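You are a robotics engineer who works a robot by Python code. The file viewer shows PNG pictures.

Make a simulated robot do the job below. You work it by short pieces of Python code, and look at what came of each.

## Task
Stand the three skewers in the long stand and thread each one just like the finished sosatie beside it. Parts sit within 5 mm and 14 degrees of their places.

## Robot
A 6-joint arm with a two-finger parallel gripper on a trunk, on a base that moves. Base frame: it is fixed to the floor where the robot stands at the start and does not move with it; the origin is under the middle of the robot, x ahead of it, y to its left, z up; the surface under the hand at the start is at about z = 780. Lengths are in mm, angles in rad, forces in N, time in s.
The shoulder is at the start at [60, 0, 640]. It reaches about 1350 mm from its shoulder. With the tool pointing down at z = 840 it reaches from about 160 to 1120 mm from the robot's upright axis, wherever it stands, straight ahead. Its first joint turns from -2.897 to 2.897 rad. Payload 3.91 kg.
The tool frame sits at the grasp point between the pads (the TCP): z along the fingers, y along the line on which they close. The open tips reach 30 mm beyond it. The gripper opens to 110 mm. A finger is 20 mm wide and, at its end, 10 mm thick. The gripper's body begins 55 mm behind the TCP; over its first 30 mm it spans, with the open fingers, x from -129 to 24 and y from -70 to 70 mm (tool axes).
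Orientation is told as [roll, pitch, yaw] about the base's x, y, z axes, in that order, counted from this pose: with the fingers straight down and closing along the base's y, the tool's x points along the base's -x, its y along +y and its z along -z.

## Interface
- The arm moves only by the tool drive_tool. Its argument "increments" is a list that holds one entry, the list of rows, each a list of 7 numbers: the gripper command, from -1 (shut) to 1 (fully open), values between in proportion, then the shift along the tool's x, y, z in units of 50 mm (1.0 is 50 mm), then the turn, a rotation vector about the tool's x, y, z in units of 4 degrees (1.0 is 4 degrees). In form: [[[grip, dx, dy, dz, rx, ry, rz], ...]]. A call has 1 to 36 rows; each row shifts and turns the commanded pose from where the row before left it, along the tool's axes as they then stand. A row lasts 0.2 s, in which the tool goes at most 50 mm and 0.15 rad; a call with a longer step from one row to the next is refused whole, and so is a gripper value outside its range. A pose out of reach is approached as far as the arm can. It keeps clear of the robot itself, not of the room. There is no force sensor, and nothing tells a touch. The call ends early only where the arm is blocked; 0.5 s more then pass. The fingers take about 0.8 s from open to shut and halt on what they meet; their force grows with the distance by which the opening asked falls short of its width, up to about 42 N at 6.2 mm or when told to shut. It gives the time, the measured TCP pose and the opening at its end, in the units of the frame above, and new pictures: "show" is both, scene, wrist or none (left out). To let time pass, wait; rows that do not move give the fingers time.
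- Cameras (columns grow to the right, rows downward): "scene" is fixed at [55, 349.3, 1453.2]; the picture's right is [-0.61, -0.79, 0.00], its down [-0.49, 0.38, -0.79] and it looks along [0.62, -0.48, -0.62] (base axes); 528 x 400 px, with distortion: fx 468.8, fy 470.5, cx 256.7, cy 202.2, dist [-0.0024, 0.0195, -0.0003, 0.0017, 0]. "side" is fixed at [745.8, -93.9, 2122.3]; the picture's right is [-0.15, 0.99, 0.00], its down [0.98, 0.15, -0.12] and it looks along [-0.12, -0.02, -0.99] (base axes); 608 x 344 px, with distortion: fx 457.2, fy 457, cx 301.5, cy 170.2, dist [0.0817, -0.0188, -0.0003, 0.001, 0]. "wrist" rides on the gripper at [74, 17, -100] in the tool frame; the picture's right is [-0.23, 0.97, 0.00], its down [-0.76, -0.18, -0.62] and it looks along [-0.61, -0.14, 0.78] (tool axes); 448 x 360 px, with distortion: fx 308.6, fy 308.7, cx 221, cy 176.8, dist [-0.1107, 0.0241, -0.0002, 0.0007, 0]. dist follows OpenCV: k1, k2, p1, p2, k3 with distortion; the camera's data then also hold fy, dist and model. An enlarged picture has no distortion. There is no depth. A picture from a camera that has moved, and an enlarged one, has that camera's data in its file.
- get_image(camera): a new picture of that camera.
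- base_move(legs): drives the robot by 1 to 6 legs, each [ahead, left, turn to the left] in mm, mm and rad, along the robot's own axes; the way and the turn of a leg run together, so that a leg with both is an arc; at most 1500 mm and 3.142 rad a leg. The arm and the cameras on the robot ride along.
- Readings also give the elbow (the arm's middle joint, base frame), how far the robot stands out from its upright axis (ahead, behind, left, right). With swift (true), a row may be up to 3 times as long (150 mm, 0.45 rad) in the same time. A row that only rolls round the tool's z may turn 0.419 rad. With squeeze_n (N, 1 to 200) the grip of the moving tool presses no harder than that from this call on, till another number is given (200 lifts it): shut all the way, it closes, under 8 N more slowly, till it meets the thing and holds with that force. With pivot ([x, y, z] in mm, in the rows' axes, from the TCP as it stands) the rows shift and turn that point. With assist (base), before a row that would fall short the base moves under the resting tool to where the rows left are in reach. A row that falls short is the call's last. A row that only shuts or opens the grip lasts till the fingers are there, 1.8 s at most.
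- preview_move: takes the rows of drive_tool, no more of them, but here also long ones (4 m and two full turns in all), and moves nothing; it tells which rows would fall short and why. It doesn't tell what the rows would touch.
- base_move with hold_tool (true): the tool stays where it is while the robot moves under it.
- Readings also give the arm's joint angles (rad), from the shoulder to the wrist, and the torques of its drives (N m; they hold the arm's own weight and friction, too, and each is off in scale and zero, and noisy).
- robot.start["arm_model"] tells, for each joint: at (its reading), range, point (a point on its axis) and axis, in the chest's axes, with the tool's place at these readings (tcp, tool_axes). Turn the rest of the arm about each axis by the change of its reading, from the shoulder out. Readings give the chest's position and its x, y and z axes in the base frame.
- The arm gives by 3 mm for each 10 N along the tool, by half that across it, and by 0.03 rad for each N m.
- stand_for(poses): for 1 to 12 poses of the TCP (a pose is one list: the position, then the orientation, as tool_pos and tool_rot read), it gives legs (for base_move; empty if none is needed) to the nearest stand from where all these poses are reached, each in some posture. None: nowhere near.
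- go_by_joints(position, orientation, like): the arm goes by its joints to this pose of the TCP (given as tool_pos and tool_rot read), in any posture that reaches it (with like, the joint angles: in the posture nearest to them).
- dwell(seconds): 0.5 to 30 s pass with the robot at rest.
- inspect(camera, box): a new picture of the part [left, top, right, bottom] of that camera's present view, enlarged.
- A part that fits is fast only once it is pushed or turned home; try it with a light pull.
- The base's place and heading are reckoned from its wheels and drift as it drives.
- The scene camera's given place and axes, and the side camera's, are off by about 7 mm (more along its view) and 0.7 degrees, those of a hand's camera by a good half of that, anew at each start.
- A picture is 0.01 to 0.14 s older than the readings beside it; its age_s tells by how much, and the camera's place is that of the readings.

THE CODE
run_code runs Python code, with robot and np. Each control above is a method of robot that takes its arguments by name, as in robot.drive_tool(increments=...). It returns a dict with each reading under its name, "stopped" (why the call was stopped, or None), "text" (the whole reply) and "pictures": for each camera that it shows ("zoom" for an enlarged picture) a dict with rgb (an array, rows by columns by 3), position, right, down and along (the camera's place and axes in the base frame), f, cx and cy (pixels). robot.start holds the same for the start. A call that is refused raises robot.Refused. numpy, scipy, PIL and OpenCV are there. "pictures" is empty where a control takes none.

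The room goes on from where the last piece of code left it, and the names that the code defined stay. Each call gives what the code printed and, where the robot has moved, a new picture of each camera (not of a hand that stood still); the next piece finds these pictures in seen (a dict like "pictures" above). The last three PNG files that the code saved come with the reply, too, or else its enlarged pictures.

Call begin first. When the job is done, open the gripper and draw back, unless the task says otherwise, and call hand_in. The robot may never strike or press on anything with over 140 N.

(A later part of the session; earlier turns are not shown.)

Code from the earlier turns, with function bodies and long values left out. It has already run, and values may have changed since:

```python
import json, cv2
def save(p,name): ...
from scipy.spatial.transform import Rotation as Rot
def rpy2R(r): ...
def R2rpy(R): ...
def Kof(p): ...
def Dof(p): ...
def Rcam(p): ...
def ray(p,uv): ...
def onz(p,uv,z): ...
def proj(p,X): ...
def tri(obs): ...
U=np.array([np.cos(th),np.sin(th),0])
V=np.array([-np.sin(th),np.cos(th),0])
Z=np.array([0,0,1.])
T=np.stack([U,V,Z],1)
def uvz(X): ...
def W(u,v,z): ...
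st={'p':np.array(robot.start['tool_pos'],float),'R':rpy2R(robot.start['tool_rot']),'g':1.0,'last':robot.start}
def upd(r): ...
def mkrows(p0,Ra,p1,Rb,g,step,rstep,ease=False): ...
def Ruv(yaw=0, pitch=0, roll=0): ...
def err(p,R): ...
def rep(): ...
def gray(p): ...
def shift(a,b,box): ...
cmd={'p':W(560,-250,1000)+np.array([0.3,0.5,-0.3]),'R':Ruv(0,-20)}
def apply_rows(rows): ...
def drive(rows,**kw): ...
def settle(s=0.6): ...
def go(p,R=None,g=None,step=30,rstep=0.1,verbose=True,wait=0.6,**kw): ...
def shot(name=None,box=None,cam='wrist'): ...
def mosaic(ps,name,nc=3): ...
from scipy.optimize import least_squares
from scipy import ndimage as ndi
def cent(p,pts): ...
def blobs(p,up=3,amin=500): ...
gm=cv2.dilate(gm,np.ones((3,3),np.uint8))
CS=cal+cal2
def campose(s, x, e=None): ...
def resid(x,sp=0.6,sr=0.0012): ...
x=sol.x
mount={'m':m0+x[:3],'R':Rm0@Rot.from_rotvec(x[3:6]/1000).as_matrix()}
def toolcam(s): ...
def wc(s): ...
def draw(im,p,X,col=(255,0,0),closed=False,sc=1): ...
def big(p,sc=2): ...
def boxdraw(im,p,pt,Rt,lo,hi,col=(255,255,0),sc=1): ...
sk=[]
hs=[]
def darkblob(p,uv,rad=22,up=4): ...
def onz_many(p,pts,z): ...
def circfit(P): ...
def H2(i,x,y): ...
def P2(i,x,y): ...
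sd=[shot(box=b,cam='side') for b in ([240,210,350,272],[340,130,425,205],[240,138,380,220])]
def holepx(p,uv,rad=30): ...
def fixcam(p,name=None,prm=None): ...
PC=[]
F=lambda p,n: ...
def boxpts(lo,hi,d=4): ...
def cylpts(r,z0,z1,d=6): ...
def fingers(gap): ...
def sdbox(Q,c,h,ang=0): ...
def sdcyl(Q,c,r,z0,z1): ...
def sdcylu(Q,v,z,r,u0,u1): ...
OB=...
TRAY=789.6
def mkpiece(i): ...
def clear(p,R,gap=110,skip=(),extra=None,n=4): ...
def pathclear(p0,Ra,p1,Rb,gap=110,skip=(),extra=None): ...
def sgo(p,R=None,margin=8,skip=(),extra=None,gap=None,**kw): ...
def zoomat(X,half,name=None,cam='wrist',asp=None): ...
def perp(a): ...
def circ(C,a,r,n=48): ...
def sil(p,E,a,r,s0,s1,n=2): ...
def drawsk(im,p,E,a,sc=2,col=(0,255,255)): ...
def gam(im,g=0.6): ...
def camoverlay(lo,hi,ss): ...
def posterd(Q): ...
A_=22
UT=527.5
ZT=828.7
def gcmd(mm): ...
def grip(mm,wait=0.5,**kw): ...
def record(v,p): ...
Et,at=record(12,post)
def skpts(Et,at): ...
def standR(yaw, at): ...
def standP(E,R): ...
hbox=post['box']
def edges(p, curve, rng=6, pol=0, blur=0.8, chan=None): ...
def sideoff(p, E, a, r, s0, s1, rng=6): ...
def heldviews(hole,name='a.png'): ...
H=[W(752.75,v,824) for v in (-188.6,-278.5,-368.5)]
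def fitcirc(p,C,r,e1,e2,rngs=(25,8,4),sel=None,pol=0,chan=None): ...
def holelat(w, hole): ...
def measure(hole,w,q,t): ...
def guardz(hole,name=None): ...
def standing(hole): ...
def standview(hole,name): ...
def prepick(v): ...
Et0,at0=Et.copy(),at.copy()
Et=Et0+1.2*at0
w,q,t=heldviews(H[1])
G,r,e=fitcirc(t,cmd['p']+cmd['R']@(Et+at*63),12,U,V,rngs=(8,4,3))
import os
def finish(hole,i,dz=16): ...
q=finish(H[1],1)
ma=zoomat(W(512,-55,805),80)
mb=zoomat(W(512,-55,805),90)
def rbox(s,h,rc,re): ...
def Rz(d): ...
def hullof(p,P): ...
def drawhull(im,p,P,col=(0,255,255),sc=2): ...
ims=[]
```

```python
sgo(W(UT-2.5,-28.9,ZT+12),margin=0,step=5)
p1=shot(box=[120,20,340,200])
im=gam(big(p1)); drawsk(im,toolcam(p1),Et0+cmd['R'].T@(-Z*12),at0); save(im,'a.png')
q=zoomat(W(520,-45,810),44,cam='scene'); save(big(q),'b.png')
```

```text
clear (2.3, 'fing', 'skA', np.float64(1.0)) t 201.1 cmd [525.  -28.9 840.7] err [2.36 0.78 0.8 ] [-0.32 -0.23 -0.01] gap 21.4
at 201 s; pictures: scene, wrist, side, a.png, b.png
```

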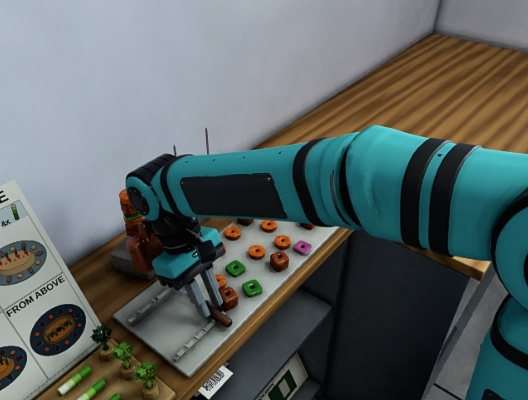

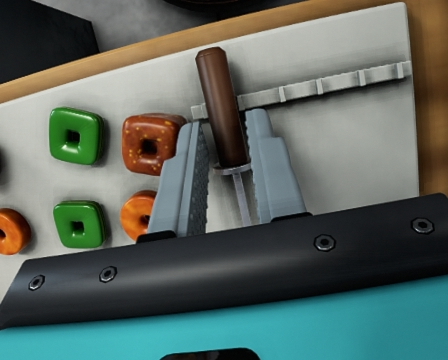

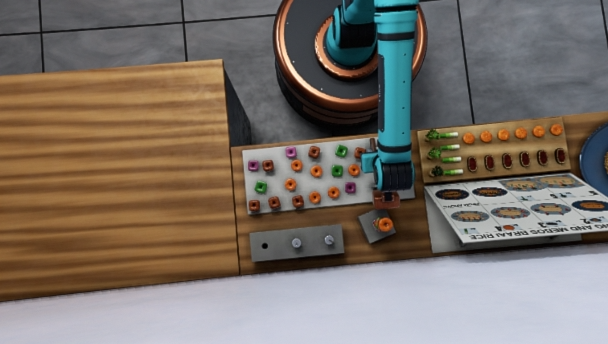

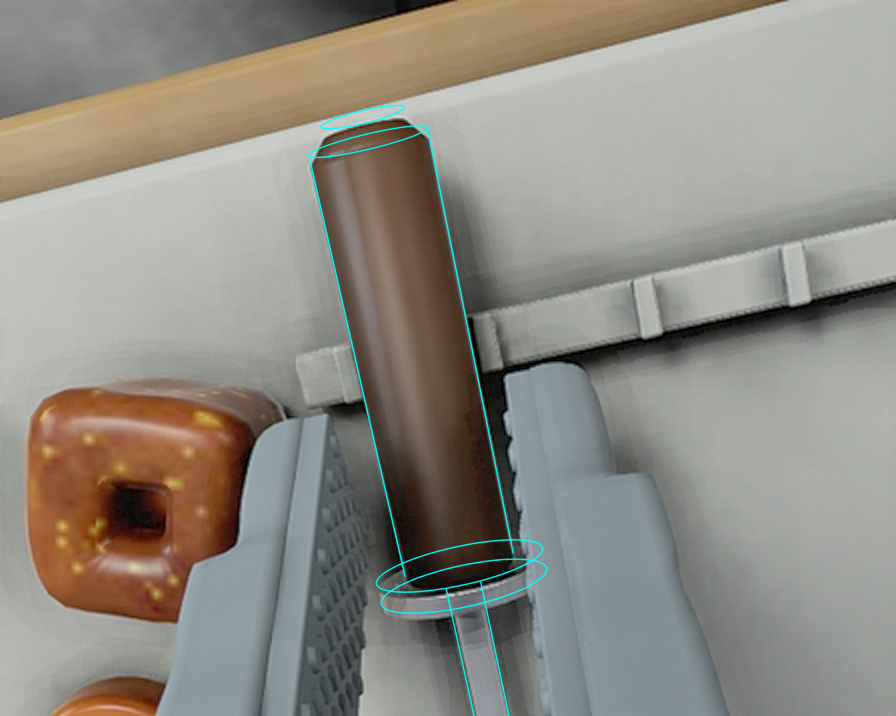

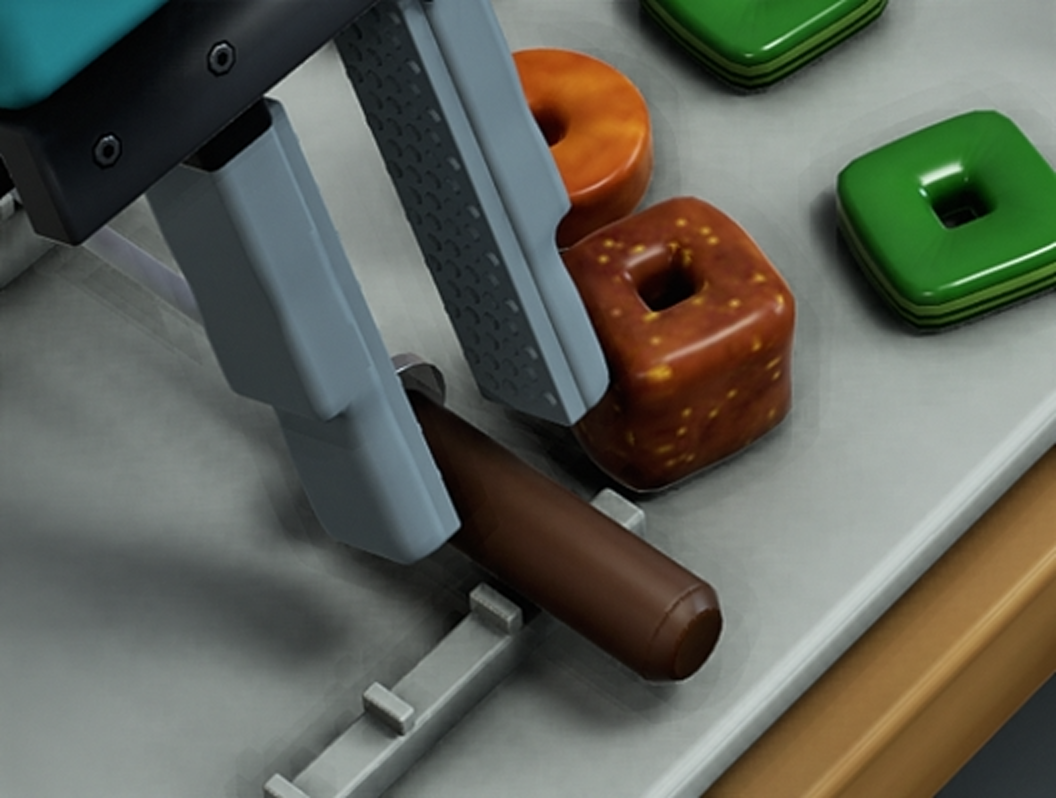

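```python
sgo(W(UT-2.0,-28.6,ZT),margin=0,step=5)
pre=shot(box=hbox)
grip(0,squeeze_n=40)
post=wc(shot(box=hbox))
del OB['skA']
sgo(W(UT-4,-28.6,ZT+14),margin=0,step=6,wait=0)
sgo(W(UT-25,-24,910),margin=2,extra=skpts(Et,at))
l1=shot(box=hbox)
ims=[]
for p in (pre,post,l1):
    im=gam(big(p)); drawsk(im,toolcam(p),Et0,at); ims.append(im[:,50:680])
mosaic(ims,'a.png',3)
```

```text
clear (1.3, 'fing', 'skA', np.float64(1.0)) t 202.7 cmd [525.5 -28.6 828.7] err [ 2.79 -0.78  1.6 ] [-0.32 -0.23 -0.01] gap 21.4
grip 0 gap 14.6 t 203.8
clear (2.1, 'fing', 'rack', np.float64(0.0)) t 205.0 cmd [523.5 -28.6 842.7] err [2.7  0.36 0.8 ] [-0.32 -0.23 -0.01] gap 14.6
clear (6.1, 'fing', 'p17', np.float64(0.0)) t 206.6 cmd [502.5 -24.  910. ] err [ 2.47 -0.49 -0.2 ] [-0.32 -0.23 -0.01] gap 14.6
at 207 s; pictures: scene, wrist, side, a.png
```

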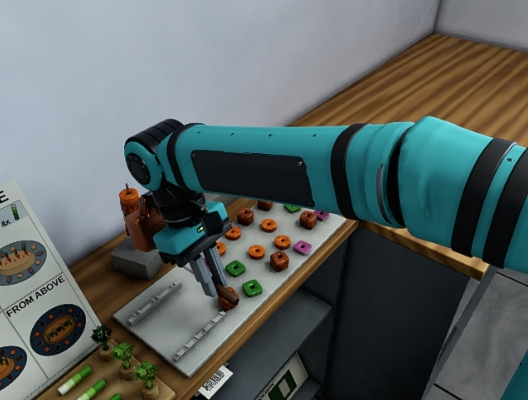

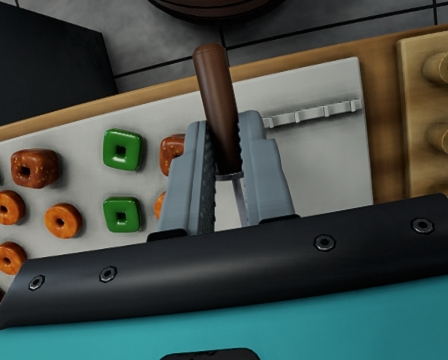

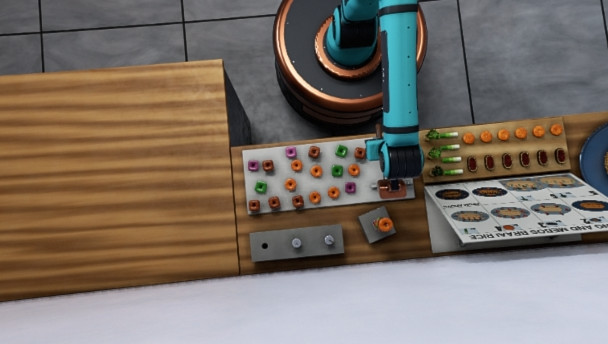

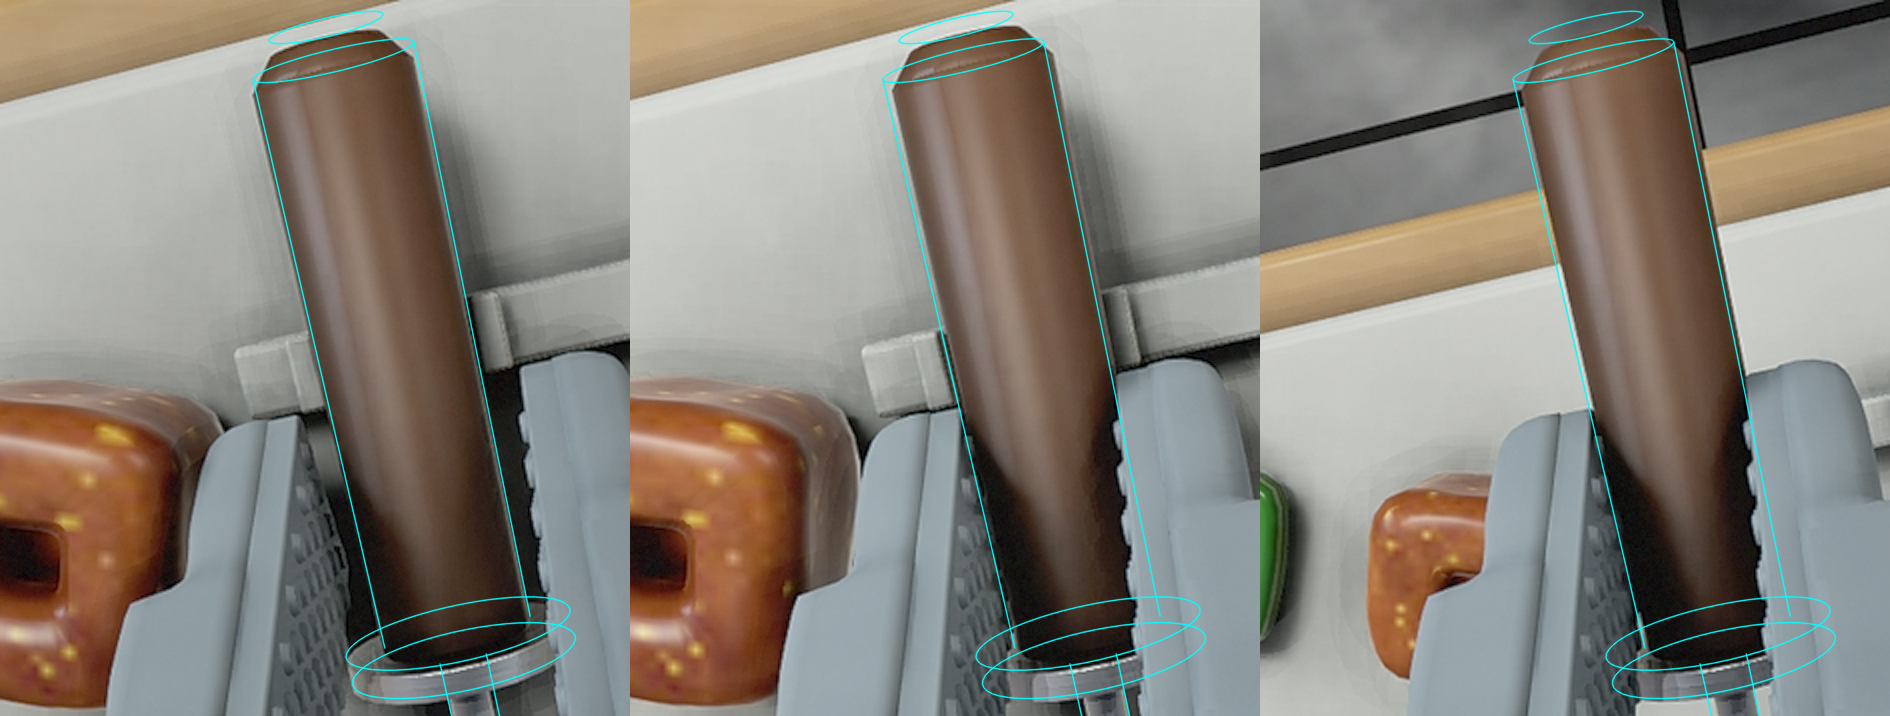

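```python
Et=Et0+0.6*at0+cmd['R'].T@(-Z*1.0)
ex=skpts(Et,at); R3=standR(45,at)
sgo(W(500,-110,960),Ruv(0,-5),extra=ex,wait=0)
sgo(W(540,-330,980),Ruv(25,10),extra=ex,wait=0)
sgo(standP(H[2]+W(-70,-50,100),R3),R3,extra=ex,rstep=0.08,wait=0)
sgo(standP(H[2]+Z*40,R3),R3,extra=ex,wait=0)
sgo(standP(H[2]+Z*5,R3),R3,extra=ex,margin=3,step=10,wait=1.0)
print(st['last']['joint angles'])
w,q,t=heldviews(H[2]); d=measure(H[2],w,q,t)
```

```text
clear (40.0, 'box', 'model', np.float64(0.0)) t 208.0 cmd [ 500. -110.  960.] err [ 2.29 -0.5   1.5 ] [-0.17 -0.24 -0.12] gap 14.6
clear (84.4, 'box', 'model', np.float64(0.0)) t 210.7 cmd [ 540. -330.  980.] err [ 2.93 -1.49  1.  ] [-0.01  0.03 -0.21] gap 14.6
clear (99.0, 'held', 'p3', np.float64(0.54)) t 214.1 cmd [ 665.73 -435.52  978.21] err [ 0.45 -1.42 -0.11] [ 0.08 -0.14 -0.38] gap 14.6
clear (40.0, 'held', 'stand', np.float64(1.0)) t 215.3 cmd [ 735.73 -385.52  918.21] err [ 0.03 -0.13  0.19] [ 0.18 -0.12 -0.34] gap 14.6
clear (5.0, 'held', 'stand', np.float64(1.0)) t 217.6 cmd [ 735.73 -385.52  883.21] err [0.71 0.11 0.59] [ 0.07 -0.07 -0.33] gap 14.6
[0.506, 0.33, 0.0, 1.742, 1.251, 1.356, -2.033]
scene: handle off -0.40 along [-0.74 -0.67 -0.  ] r 7.50
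wrist: handle off -0.34 along tool [ 0.04 -0.99 -0.1 ] r 7.89
blend pose - cmd [0.89 0.22 0.48]
wrist lat -1.31 width 17.5 [-0.63  0.78  0.  ]
scene lat -0.40 r 7.50 [-0.74 -0.67 -0.  ]
side guard [ 1.27 -0.57 68.  ] 12.073143346884027 0.09007643677251048
offset [ 1.19 -0.71  0.  ]
at 218 s; pictures: scene, wrist, side, a.png, b.png, c.png
```

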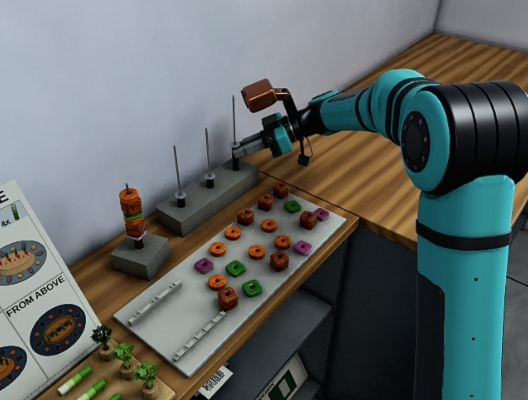

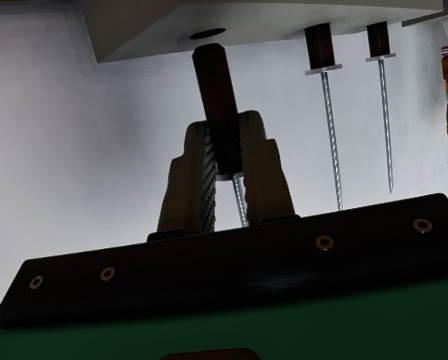

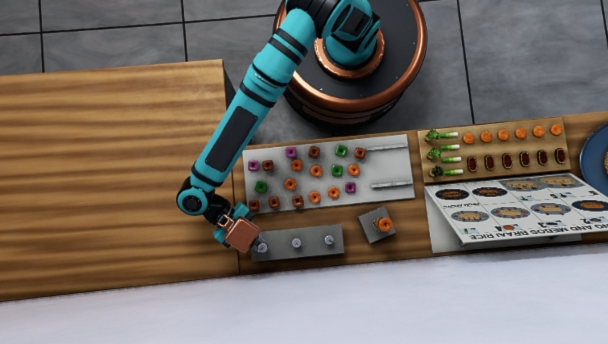

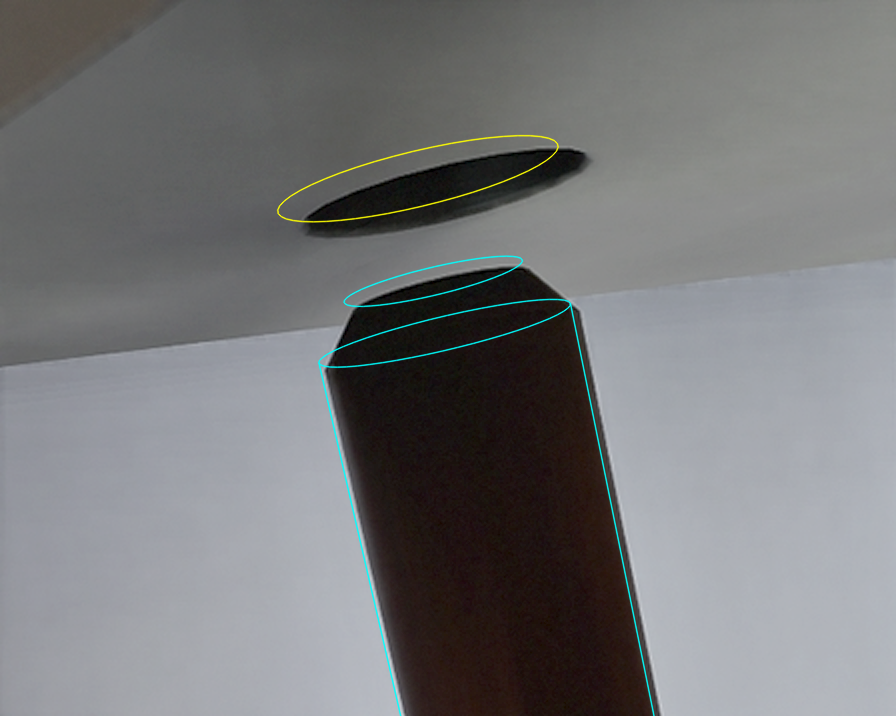

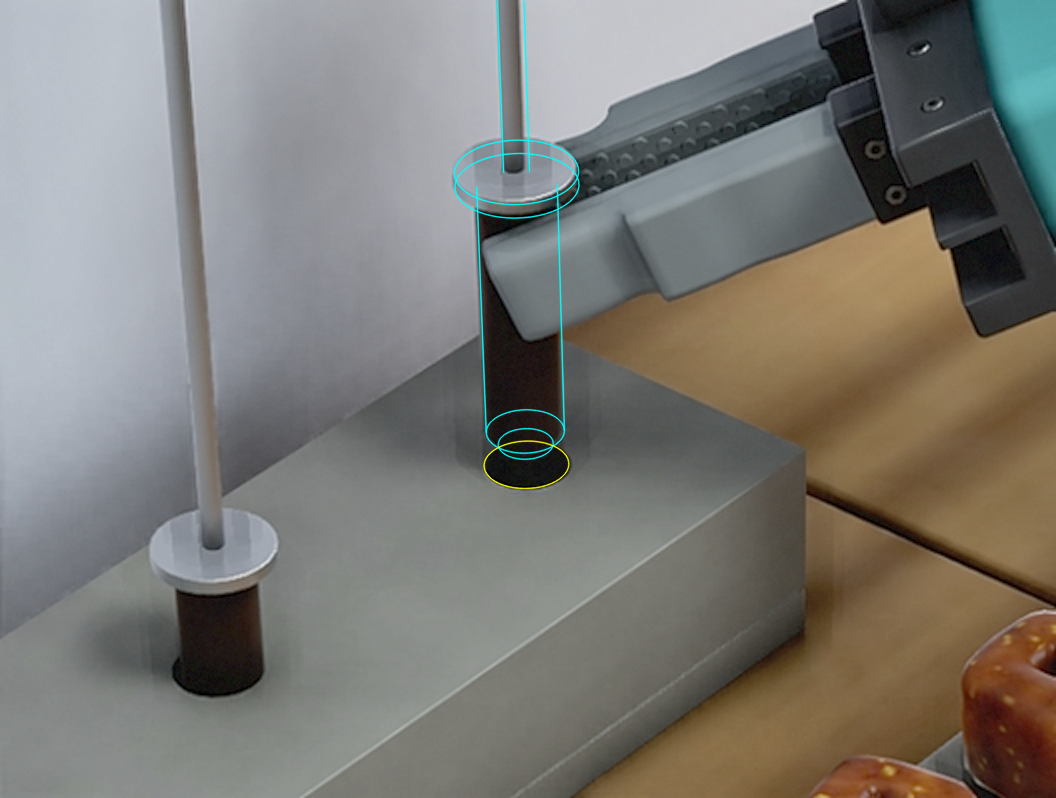

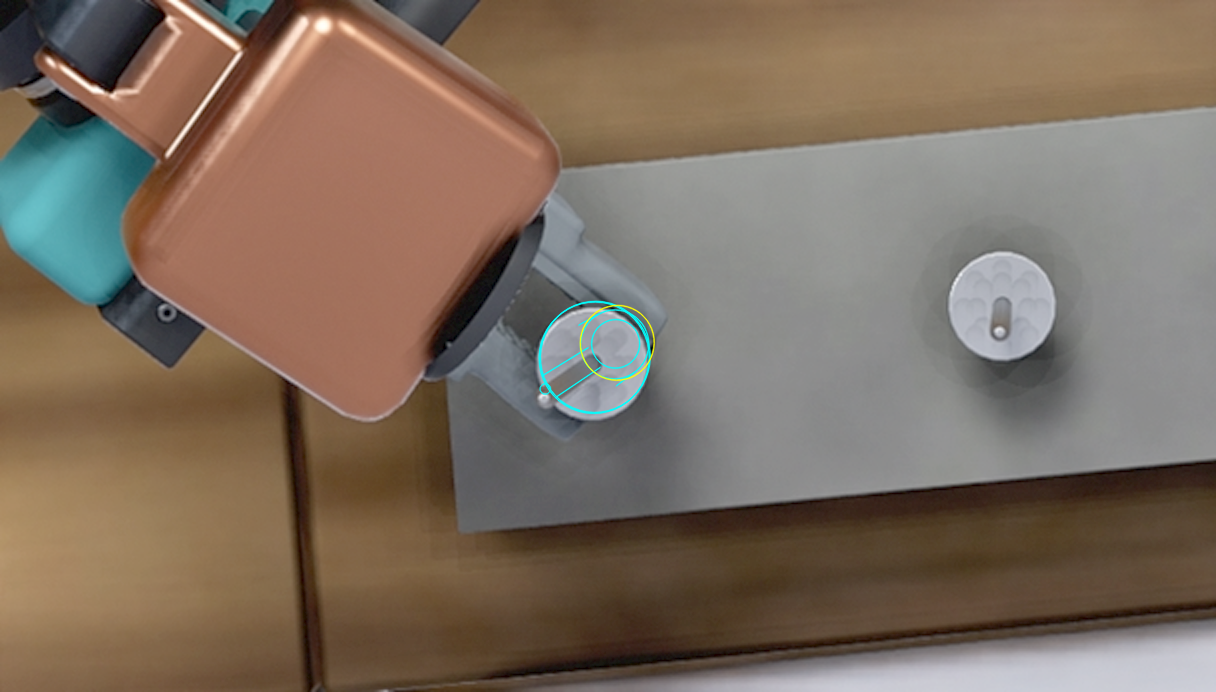

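```python
for it in range(3):
    go(cmd['p']-d,wait=1.0)
    w,q,t=heldviews(H[2]); d=measure(H[2],w,q,t)
    if np.linalg.norm(d)<0.45: break
assert np.linalg.norm(d)<0.6
sgo(cmd['p']-Z*15,step=2.5,margin=3); print(st['last']['joint torques'])
guardz(H[2],'b.png'); os.remove('c.png'); os.remove('a.png')
```

```text
t 219.1 cmd [ 734.54 -384.81  883.21] err [ 0.86 -1.06  2.39] [ 0.07 -0.07 -0.33] gap 14.6
scene: handle off -0.64 along [-0.74 -0.67 -0.  ] r 7.55
wrist: handle off -0.34 along tool [ 0.04 -0.99 -0.1 ] r 7.89
blend pose - cmd [ 1.07 -0.29  1.52]
wrist lat -0.02 width 17.4 [-0.63  0.78  0.  ]
scene lat -0.23 r 7.55 [-0.74 -0.67 -0.  ]
side guard [ 0.31  0.3  68.  ] 12.082999255072812 0.07941440073972744
offset [0.21 0.14 0.  ]
clear (23.7, 'fing', 'stand', np.float64(1.0)) t 221.1 cmd [ 734.54 -384.81  868.21] err [1.56 0.52 2.99] [ 0.07 -0.07 -0.33] gap 14.6
[-0.13, -41.26, -1.3, -21.34, 0.63, 0.81, -0.18]
at 221 s; pictures: scene, wrist, side, b.png
```

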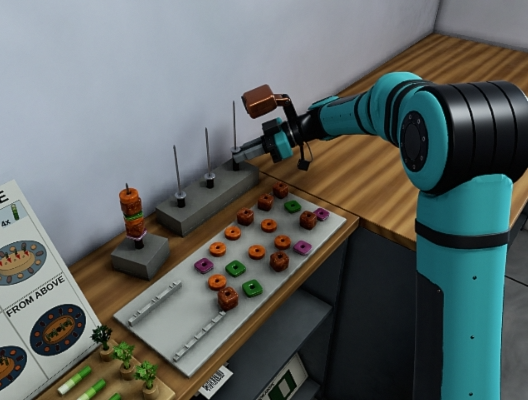

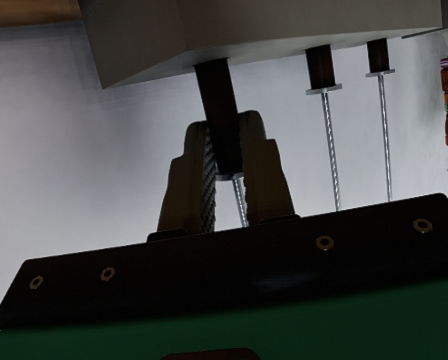

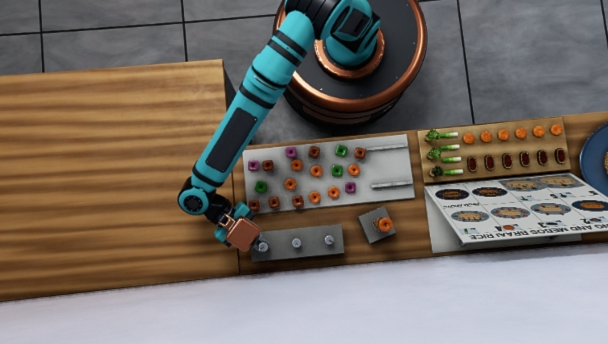

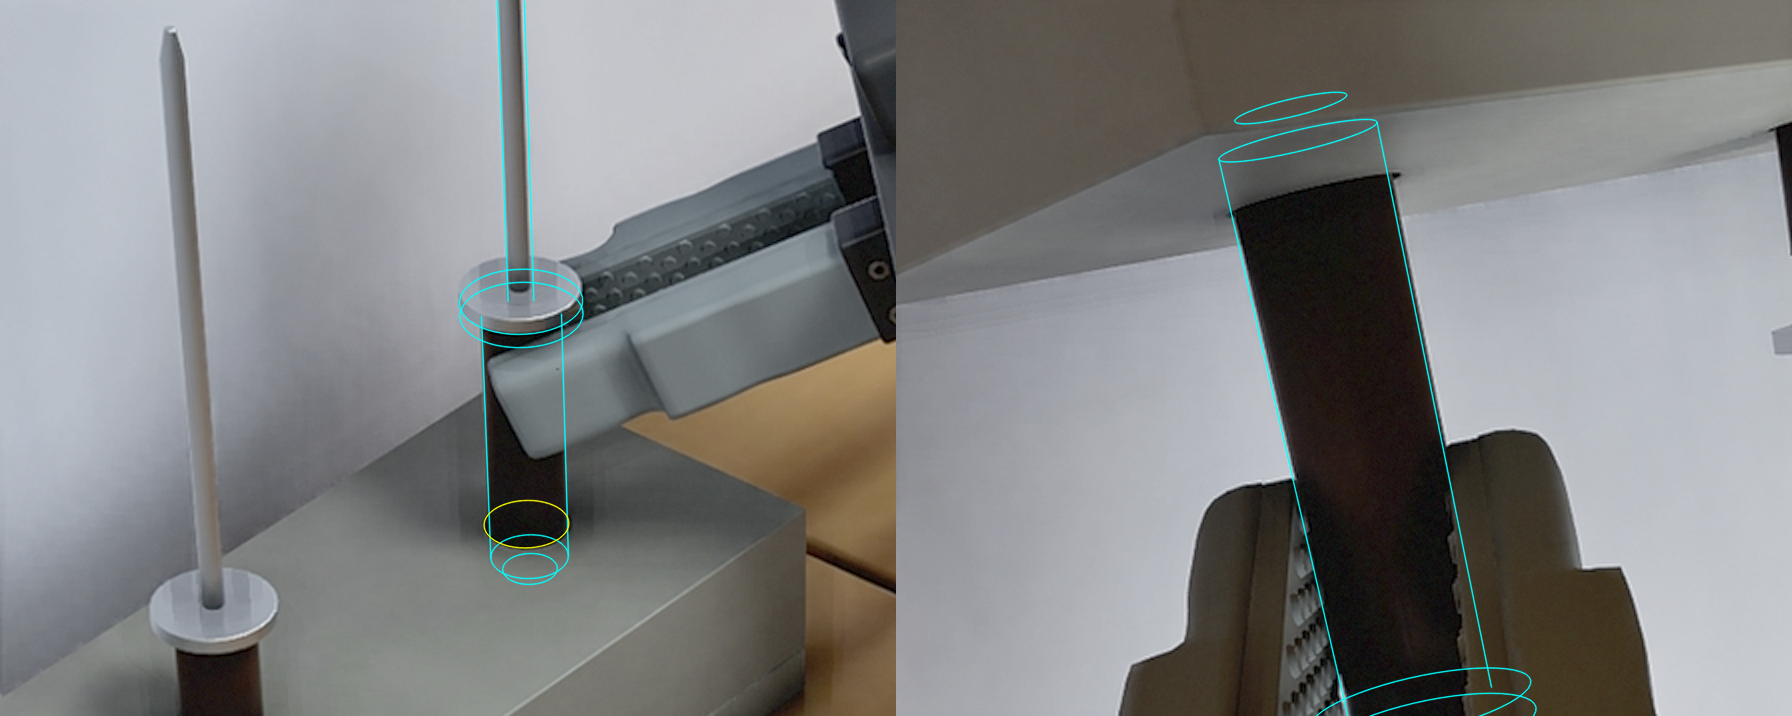

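```python
q=finish(H[2],2,dz=18); os.remove('a.png')
sgo(W(600,-470,1000),Ruv(40,45),rstep=0.08)
qa=zoomat(W(752,-278,900),80,cam='scene'); im=gam(big(qa),0.85)
for h in H: drawsk(im,qa,h-Z*34.7,Z)
save(im,'b.png')
ta=zoomat(W(752,-278,900),55,cam='side'); im=big(ta)
for h in H: drawsk(im,ta,h-Z*34.7,Z)
save(im,'c.png')
```

```text
clear (5.7, 'fing', 'stand', np.float64(1.0)) t 223.3 cmd [ 734.54 -384.81  850.21] err [ 2.38 -1.55  2.89] [ 0.07 -0.07 -0.33] gap 14.6
[0.31, -41.88, -1.35, -20.85, 0.68, 0.84, -0.22]
grip 34 gap 34.2 t 224.7
clear (5.7, 'fing', 'stand', np.float64(0.0)) t 226.2 cmd [ 713.33 -406.02  864.21] err [ 1.32 -1.47  0.39] [ 0.17 -0.05 -0.4 ] gap 34.2
clear (17.4, 'fing', 'st2', np.float64(0.0)) t 227.9 cmd [ 677.97 -441.38  934.21] err [ 0.34 -2.3   2.79] [ 0.15 -0.06 -0.28] gap 34.2
clear (69.5, 'fing', 'st2', np.float64(0.0)) t 230.1 cmd [ 600. -470. 1000.] err [ 0.31 -1.74  1.3 ] [ 0.08 -0.28  0.02] gap 34.2
at 230 s; pictures: scene, wrist, side, b.png, c.png
```

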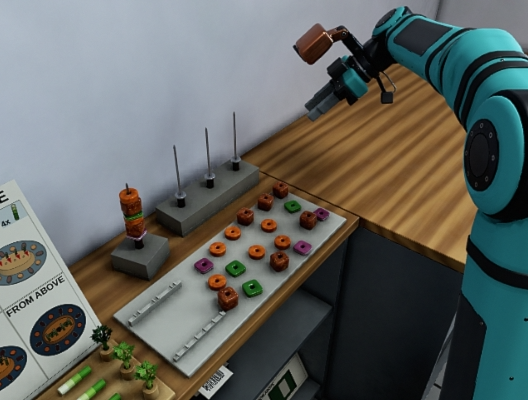

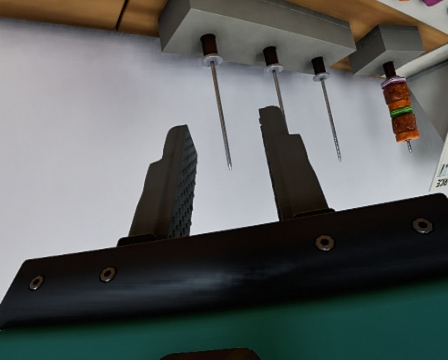

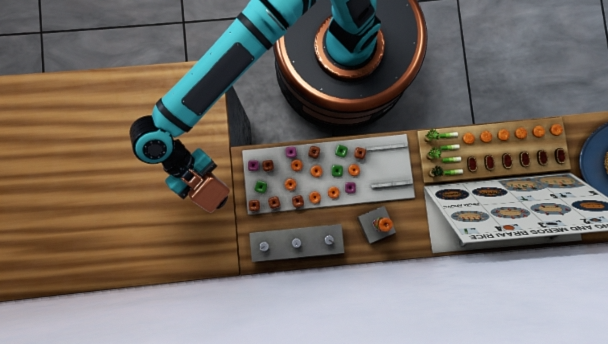

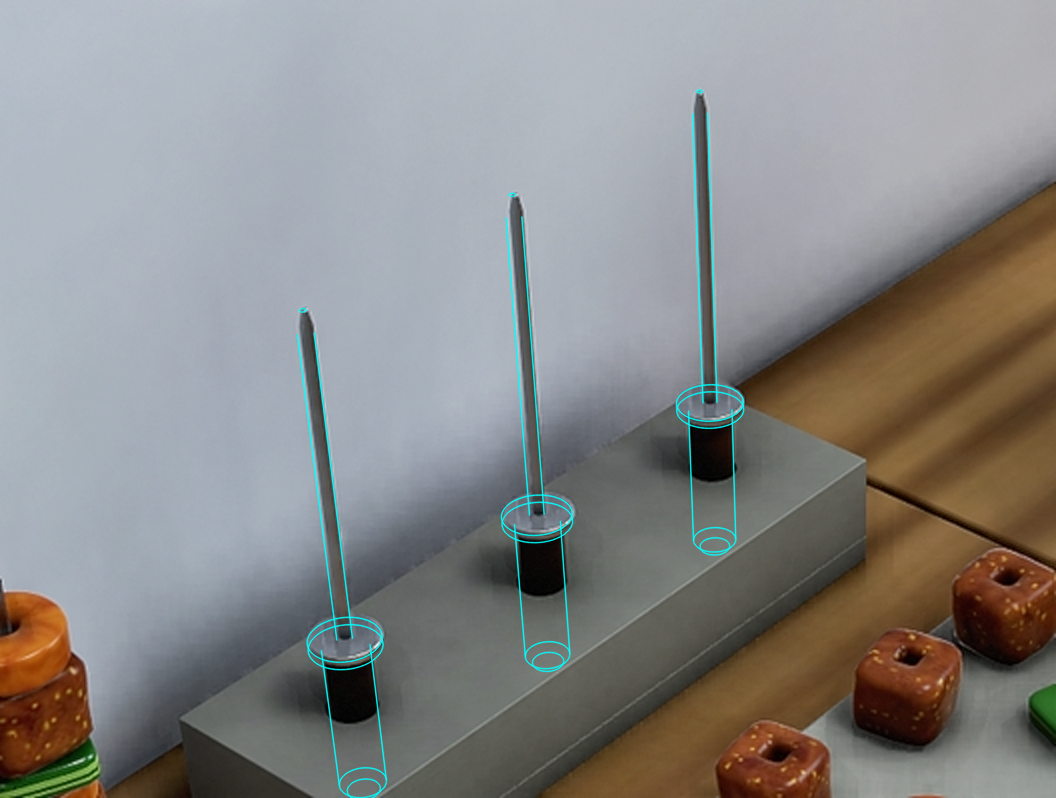

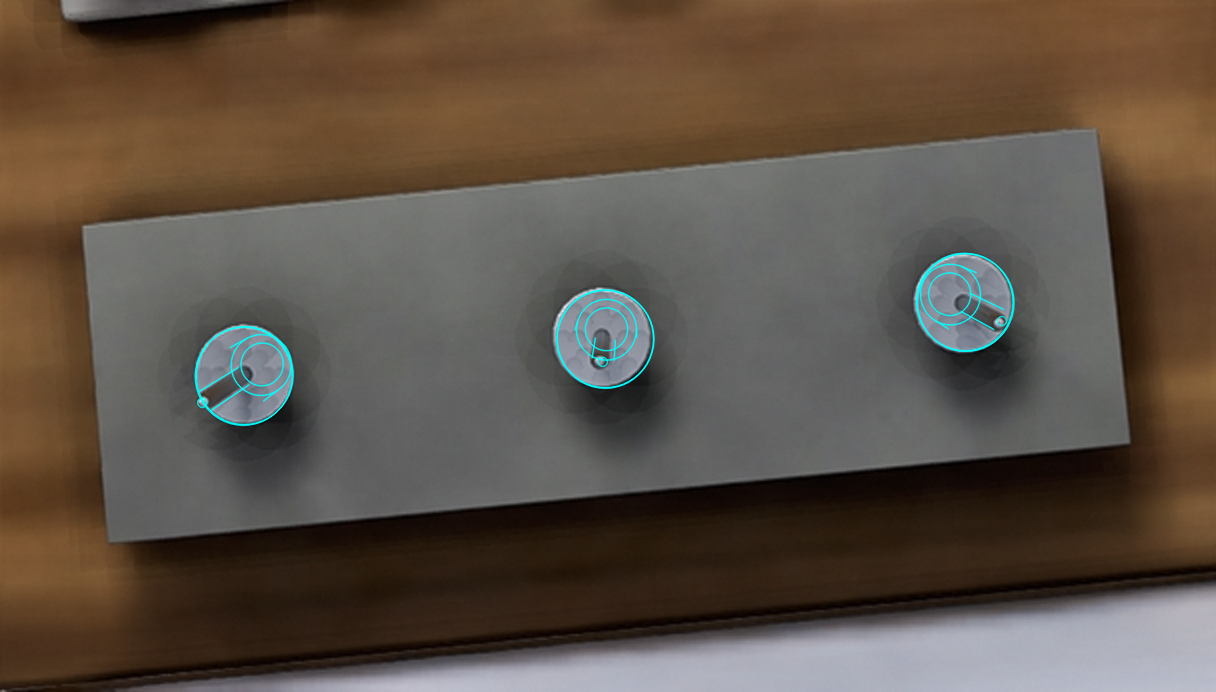

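```python
def rcyl(r,h,re):
    an=np.linspace(0,2*np.pi,49)[:-1]
    return np.array([((r-re*(1-np.cos(ph)))*np.cos(a),(r-re*(1-np.cos(ph)))*np.sin(a),sg*(h/2-re+re*np.sin(ph))) for ph in np.linspace(0,np.pi/2,5) for a in an for sg in (-1,1)])
SH={'O':[14.5,8,6,2.5],'G':[15,9,6,2.5],'M':[14.5,28,6,4],'A':[16,12,0,2]}
_c={}
def shape(k,prm=None):
    prm=tuple(SH[k] if prm is None else prm)
    if (k,prm) not in _c:
        if len(_c)>300: _c.clear()
        _c[k,prm]=rcyl(prm[0],prm[1],prm[3]) if k=='A' else rbox(*prm)
    return _c[k,prm]
def fproj(p,X):
    q=(X-p['position'])@p['_R']; n=q[:,:2]/q[:,2:]
    if 'dist' in p:
        k1,k2,p1,p2,_=p['dist']; r2=(n**2).sum(1); xx,yy=n.T; f=1+k1*r2+k2*r2*r2
        n=np.c_[xx*f+2*p1*xx*yy+p2*(r2+2*xx*xx),yy*f+p1*(r2+2*yy*yy)+2*p2*xx*yy]
    return n*[p['f'],p.get('fy',p['f'])]+[p['cx'],p['cy']]
def prep(p):
    p['_R']=Rcam(p)
    im=gam(p['rgb'],0.7).astype(np.float32); p['_im']=cv2.GaussianBlur(im,(0,0),0.7)
    raw=cv2.GaussianBlur(p['rgb'].astype(np.float32),(0,0),0.7); p['_sat']=(raw.max(2)-raw.min(2))/(raw.max(2)+12)
    return p
def outline(p,P,n=64):
    uv=fproj(p,P); h=cv2.convexHull(uv.astype(np.float32),returnPoints=False)[:,0]; a=uv[h]; b=np.roll(a,-1,0)
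    L=np.linalg.norm(b-a,axis=1); cs=np.r_[0,np.cumsum(L)]; s=(np.arange(n)+.5)/n*cs[-1]; j=np.searchsorted(cs,s)-1; f=(s-cs[j])/L[j]
    pt=a[j]+(b-a)[j]*f[:,None]; t=(b-a)[j]/L[j][:,None]; nr=np.c_[t[:,1],-t[:,0]]
    if np.mean(np.sum(nr*(pt-a.mean(0)),1))<0: nr=-nr
    return pt,nr,h[j],np.roll(h,-1)[j],f
def findedge(p,pt,nr,rng,mask=None):
    s=np.arange(-rng,rng+.01,0.25); Q=pt[:,None]+nr[:,None]*s[None,:,None]
    hh,ww=p['_sat'].shape; ok=(Q[...,0].min(1)>1)&(Q[...,0].max(1)<ww-2)&(Q[...,1].min(1)>1)&(Q[...,1].max(1)<hh-2)
    co=[Q[...,1],Q[...,0]]
    v=np.stack([ndi.map_coordinates(p['_im'][...,c],co,order=1,mode='nearest') for c in range(3)],-1)
    sa=ndi.map_coordinates(p['_sat'],co,order=1,mode='nearest')
    g=np.linalg.norm(ndi.gaussian_filter1d(v,2,axis=1,order=1),axis=2)*4
    sc_=max(4,rng*1.0); ds=-ndi.gaussian_filter1d(sa,sc_,axis=1,order=1,mode='nearest')*sc_*2.5
    score=np.sqrt(g)*np.clip(ds,0,None); k0=score.argmax(1)
    k=np.array([max(0,a-5)+np.argmax(g[i,max(0,a-5):a+6]) for i,a in enumerate(k0)])
    ok&=(ds[np.arange(len(k)),k0]>0.1)&(k>0)&(k<len(s)-1)
    e=pt+nr*s[k][:,None]
    if mask is not None:
        for dd in (-1,0,2):
            ee=np.round(pt+nr*dd).astype(int); ok&=~mask[np.clip(ee[:,1],0,hh-1),np.clip(ee[:,0],0,ww-1)].astype(bool)
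    return e,ok
Eba=x[6:6+6*len(CS)].reshape(-1,6); VW=[]
for s,e in zip(CS,Eba):
    p=wc(s); R=Rot.from_rotvec(e[3:]/1000).as_matrix()@p['Rt']; p['position']=p['pt']+e[:3]+R@mount['m']; p['right'],p['down'],p['along']=(R@mount['R']).T; VW.append(prep(p))
VW+=[prep(wc(s)) for s in sk+hs]
# starting angles from the top view
ptop=prep(fixcam(sd[2])); PP=[]
for i,(k,X) in enumerate(PC):
    c=uvz(X); best=None
    for a in ([0] if k=='A' else range(-45,45,3)):
        pt,nr,*_=outline(ptop,W(c[0],c[1],TRAY+SH[k][1]/2)+shape(k)@(T@Rz(a)).T); e,ok=findedge(ptop,pt,nr,6)
        r=np.sum((e-pt)*nr,1)[ok]; A=np.c_[nr[ok],np.ones(ok.sum())]; cost=np.mean(np.minimum(np.abs(r-A@np.linalg.lstsq(A,r,rcond=None)[0]),2))
        if best is None or cost<best[0]: best=(cost,a)
    PP.append([c[0],c[1],best[1]])
PP=np.array(PP,float); ZB={k:TRAY for k in SH}
def pts_of(i,q=None,prm=None,zb=None):
    k=PC[i][0]; q=PP[i] if q is None else q; h=(SH[k] if prm is None else prm)[1]
    return W(q[0],q[1],(ZB[k] if zb is None else zb)+h/2)+shape(k,prm)@(T@Rz(q[2])).T
for rng in (4,2.5,2):
    for k in SH:
        ids=[i for i in range(18) if PC[i][0]==k]; data=[]
        for p in VW:
            for i in ids:
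                P=pts_of(i); qq=(P.mean(0)-p['position'])@p['_R']
                if qq[2]<50 or abs(qq[0]/qq[2])>0.8 or abs(qq[1]/qq[2])>0.7: continue
                m=gm.copy()
                for j in range(18):
                    if j!=i and np.linalg.norm(PP[j,:2]-PP[i,:2])<65: cv2.fillConvexPoly(m,np.round(cv2.convexHull(fproj(p,pts_of(j)).astype(np.float32))).astype(np.int32),1)
                pt,nr,i0,i1,f=outline(p,P,40); e,ok=findedge(p,pt,nr,rng,m)
                if ok.sum()>12: data.append((p,i,e[ok],nr[ok],i0[ok],i1[ok],f[ok]))
        def res(y):
            prm=list(y[:4]); out=[(y[:5]-np.r_[SH[k],TRAY])*[.1,.3,.1,.3,.3]]; Ps={i:pts_of(i,y[5+3*n:8+3*n],prm,y[4]) for n,i in enumerate(ids)}
            out.append((y[7::3]-PP[ids,2])*0.01)
            for p,i,e,nr,i0,i1,f in data:
                P=Ps[i]; out.append(np.sum((fproj(p,P[i0]*(1-f[:,None])+P[i1]*f[:,None])-e)*nr,1))
            return np.concatenate(out)
        so=least_squares(res,np.r_[SH[k],ZB[k],PP[ids].ravel()],loss='soft_l1',f_scale=0.4,max_nfev=12)
        SH[k]=list(so.x[:4]); ZB[k]=so.x[4]; PP[ids]=so.x[5:].reshape(-1,3)
        print(k,so.x[:5],len(data),np.median(np.abs(so.fun)).round(2))
for i in range(18): print(i,PC[i][0],PP[i])
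ims=[]
for p in (VW[0],VW[5],VW[13],VW[18]):
    im=big(p)
    for i in range(18):
        qq=(pts_of(i).mean(0)-p['position'])@p['_R']
        if qq[2]>50 and abs(qq[0]/qq[2])<0.8 and abs(qq[1]/qq[2])<0.7: drawhull(im,p,pts_of(i))
    ims.append(im[:500])
mosaic(ims,'a.png',2)
```

```text
O [ 15.4    5.43   7.45   2.92 794.45] 29 0.5
G [ 16.06   8.57   7.4    1.06 790.26] 33 0.34
M [ 15.21  25.41   7.5    2.98 790.83] 74 0.56
A [ 16.72  12.1    0.     1.71 789.38] 82 0.31
O [ 15.37   3.67   7.03   2.53 796.  ] 30 0.49
G [ 16.12   8.81   7.45   1.28 790.1 ] 33 0.31
M [ 15.29  24.95   7.71   2.67 791.13] 72 0.5
A [ 16.72  11.9    0.     1.6  789.48] 84 0.27
O [ 15.37   4.65   6.92   2.25 795.66] 31 0.43
G [ 16.1    8.64   7.37   1.13 790.19] 33 0.27
M [ 15.29  24.68   7.67   2.42 791.33] 73 0.48
A [ 16.72  11.75   0.     1.49 789.56] 84 0.26
0 O [ 519.02 -383.63   -4.67]
1 M [ 524.84 -339.92    4.78]
2 G [ 583.83 -366.51  -21.96]
3 M [ 634.96 -389.67   -2.63]
4 M [ 633.72 -331.82   11.49]
5 M [ 636.46 -264.37    6.67]
6 O [ 490.13 -270.06   -0.08]
7 A [ 530.99 -256.93    0.69]
8 A [ 584.71 -280.43    0.98]
9 A [ 553.85 -201.44    2.82]
10 A [ 628.97 -214.02    3.54]
11 A [ 620.57 -158.31   -5.69]
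12 M [ 498.59 -202.74  -21.22]
13 G [ 501.43 -122.21  -23.39]
14 G [ 558.27 -140.93   -8.22]
15 A [560.85 -92.09  16.62]
16 O [ 610.91 -108.43   -6.79]
17 M [514.93 -70.13 -17.2 ]
at 230 s; pictures: a.png
```

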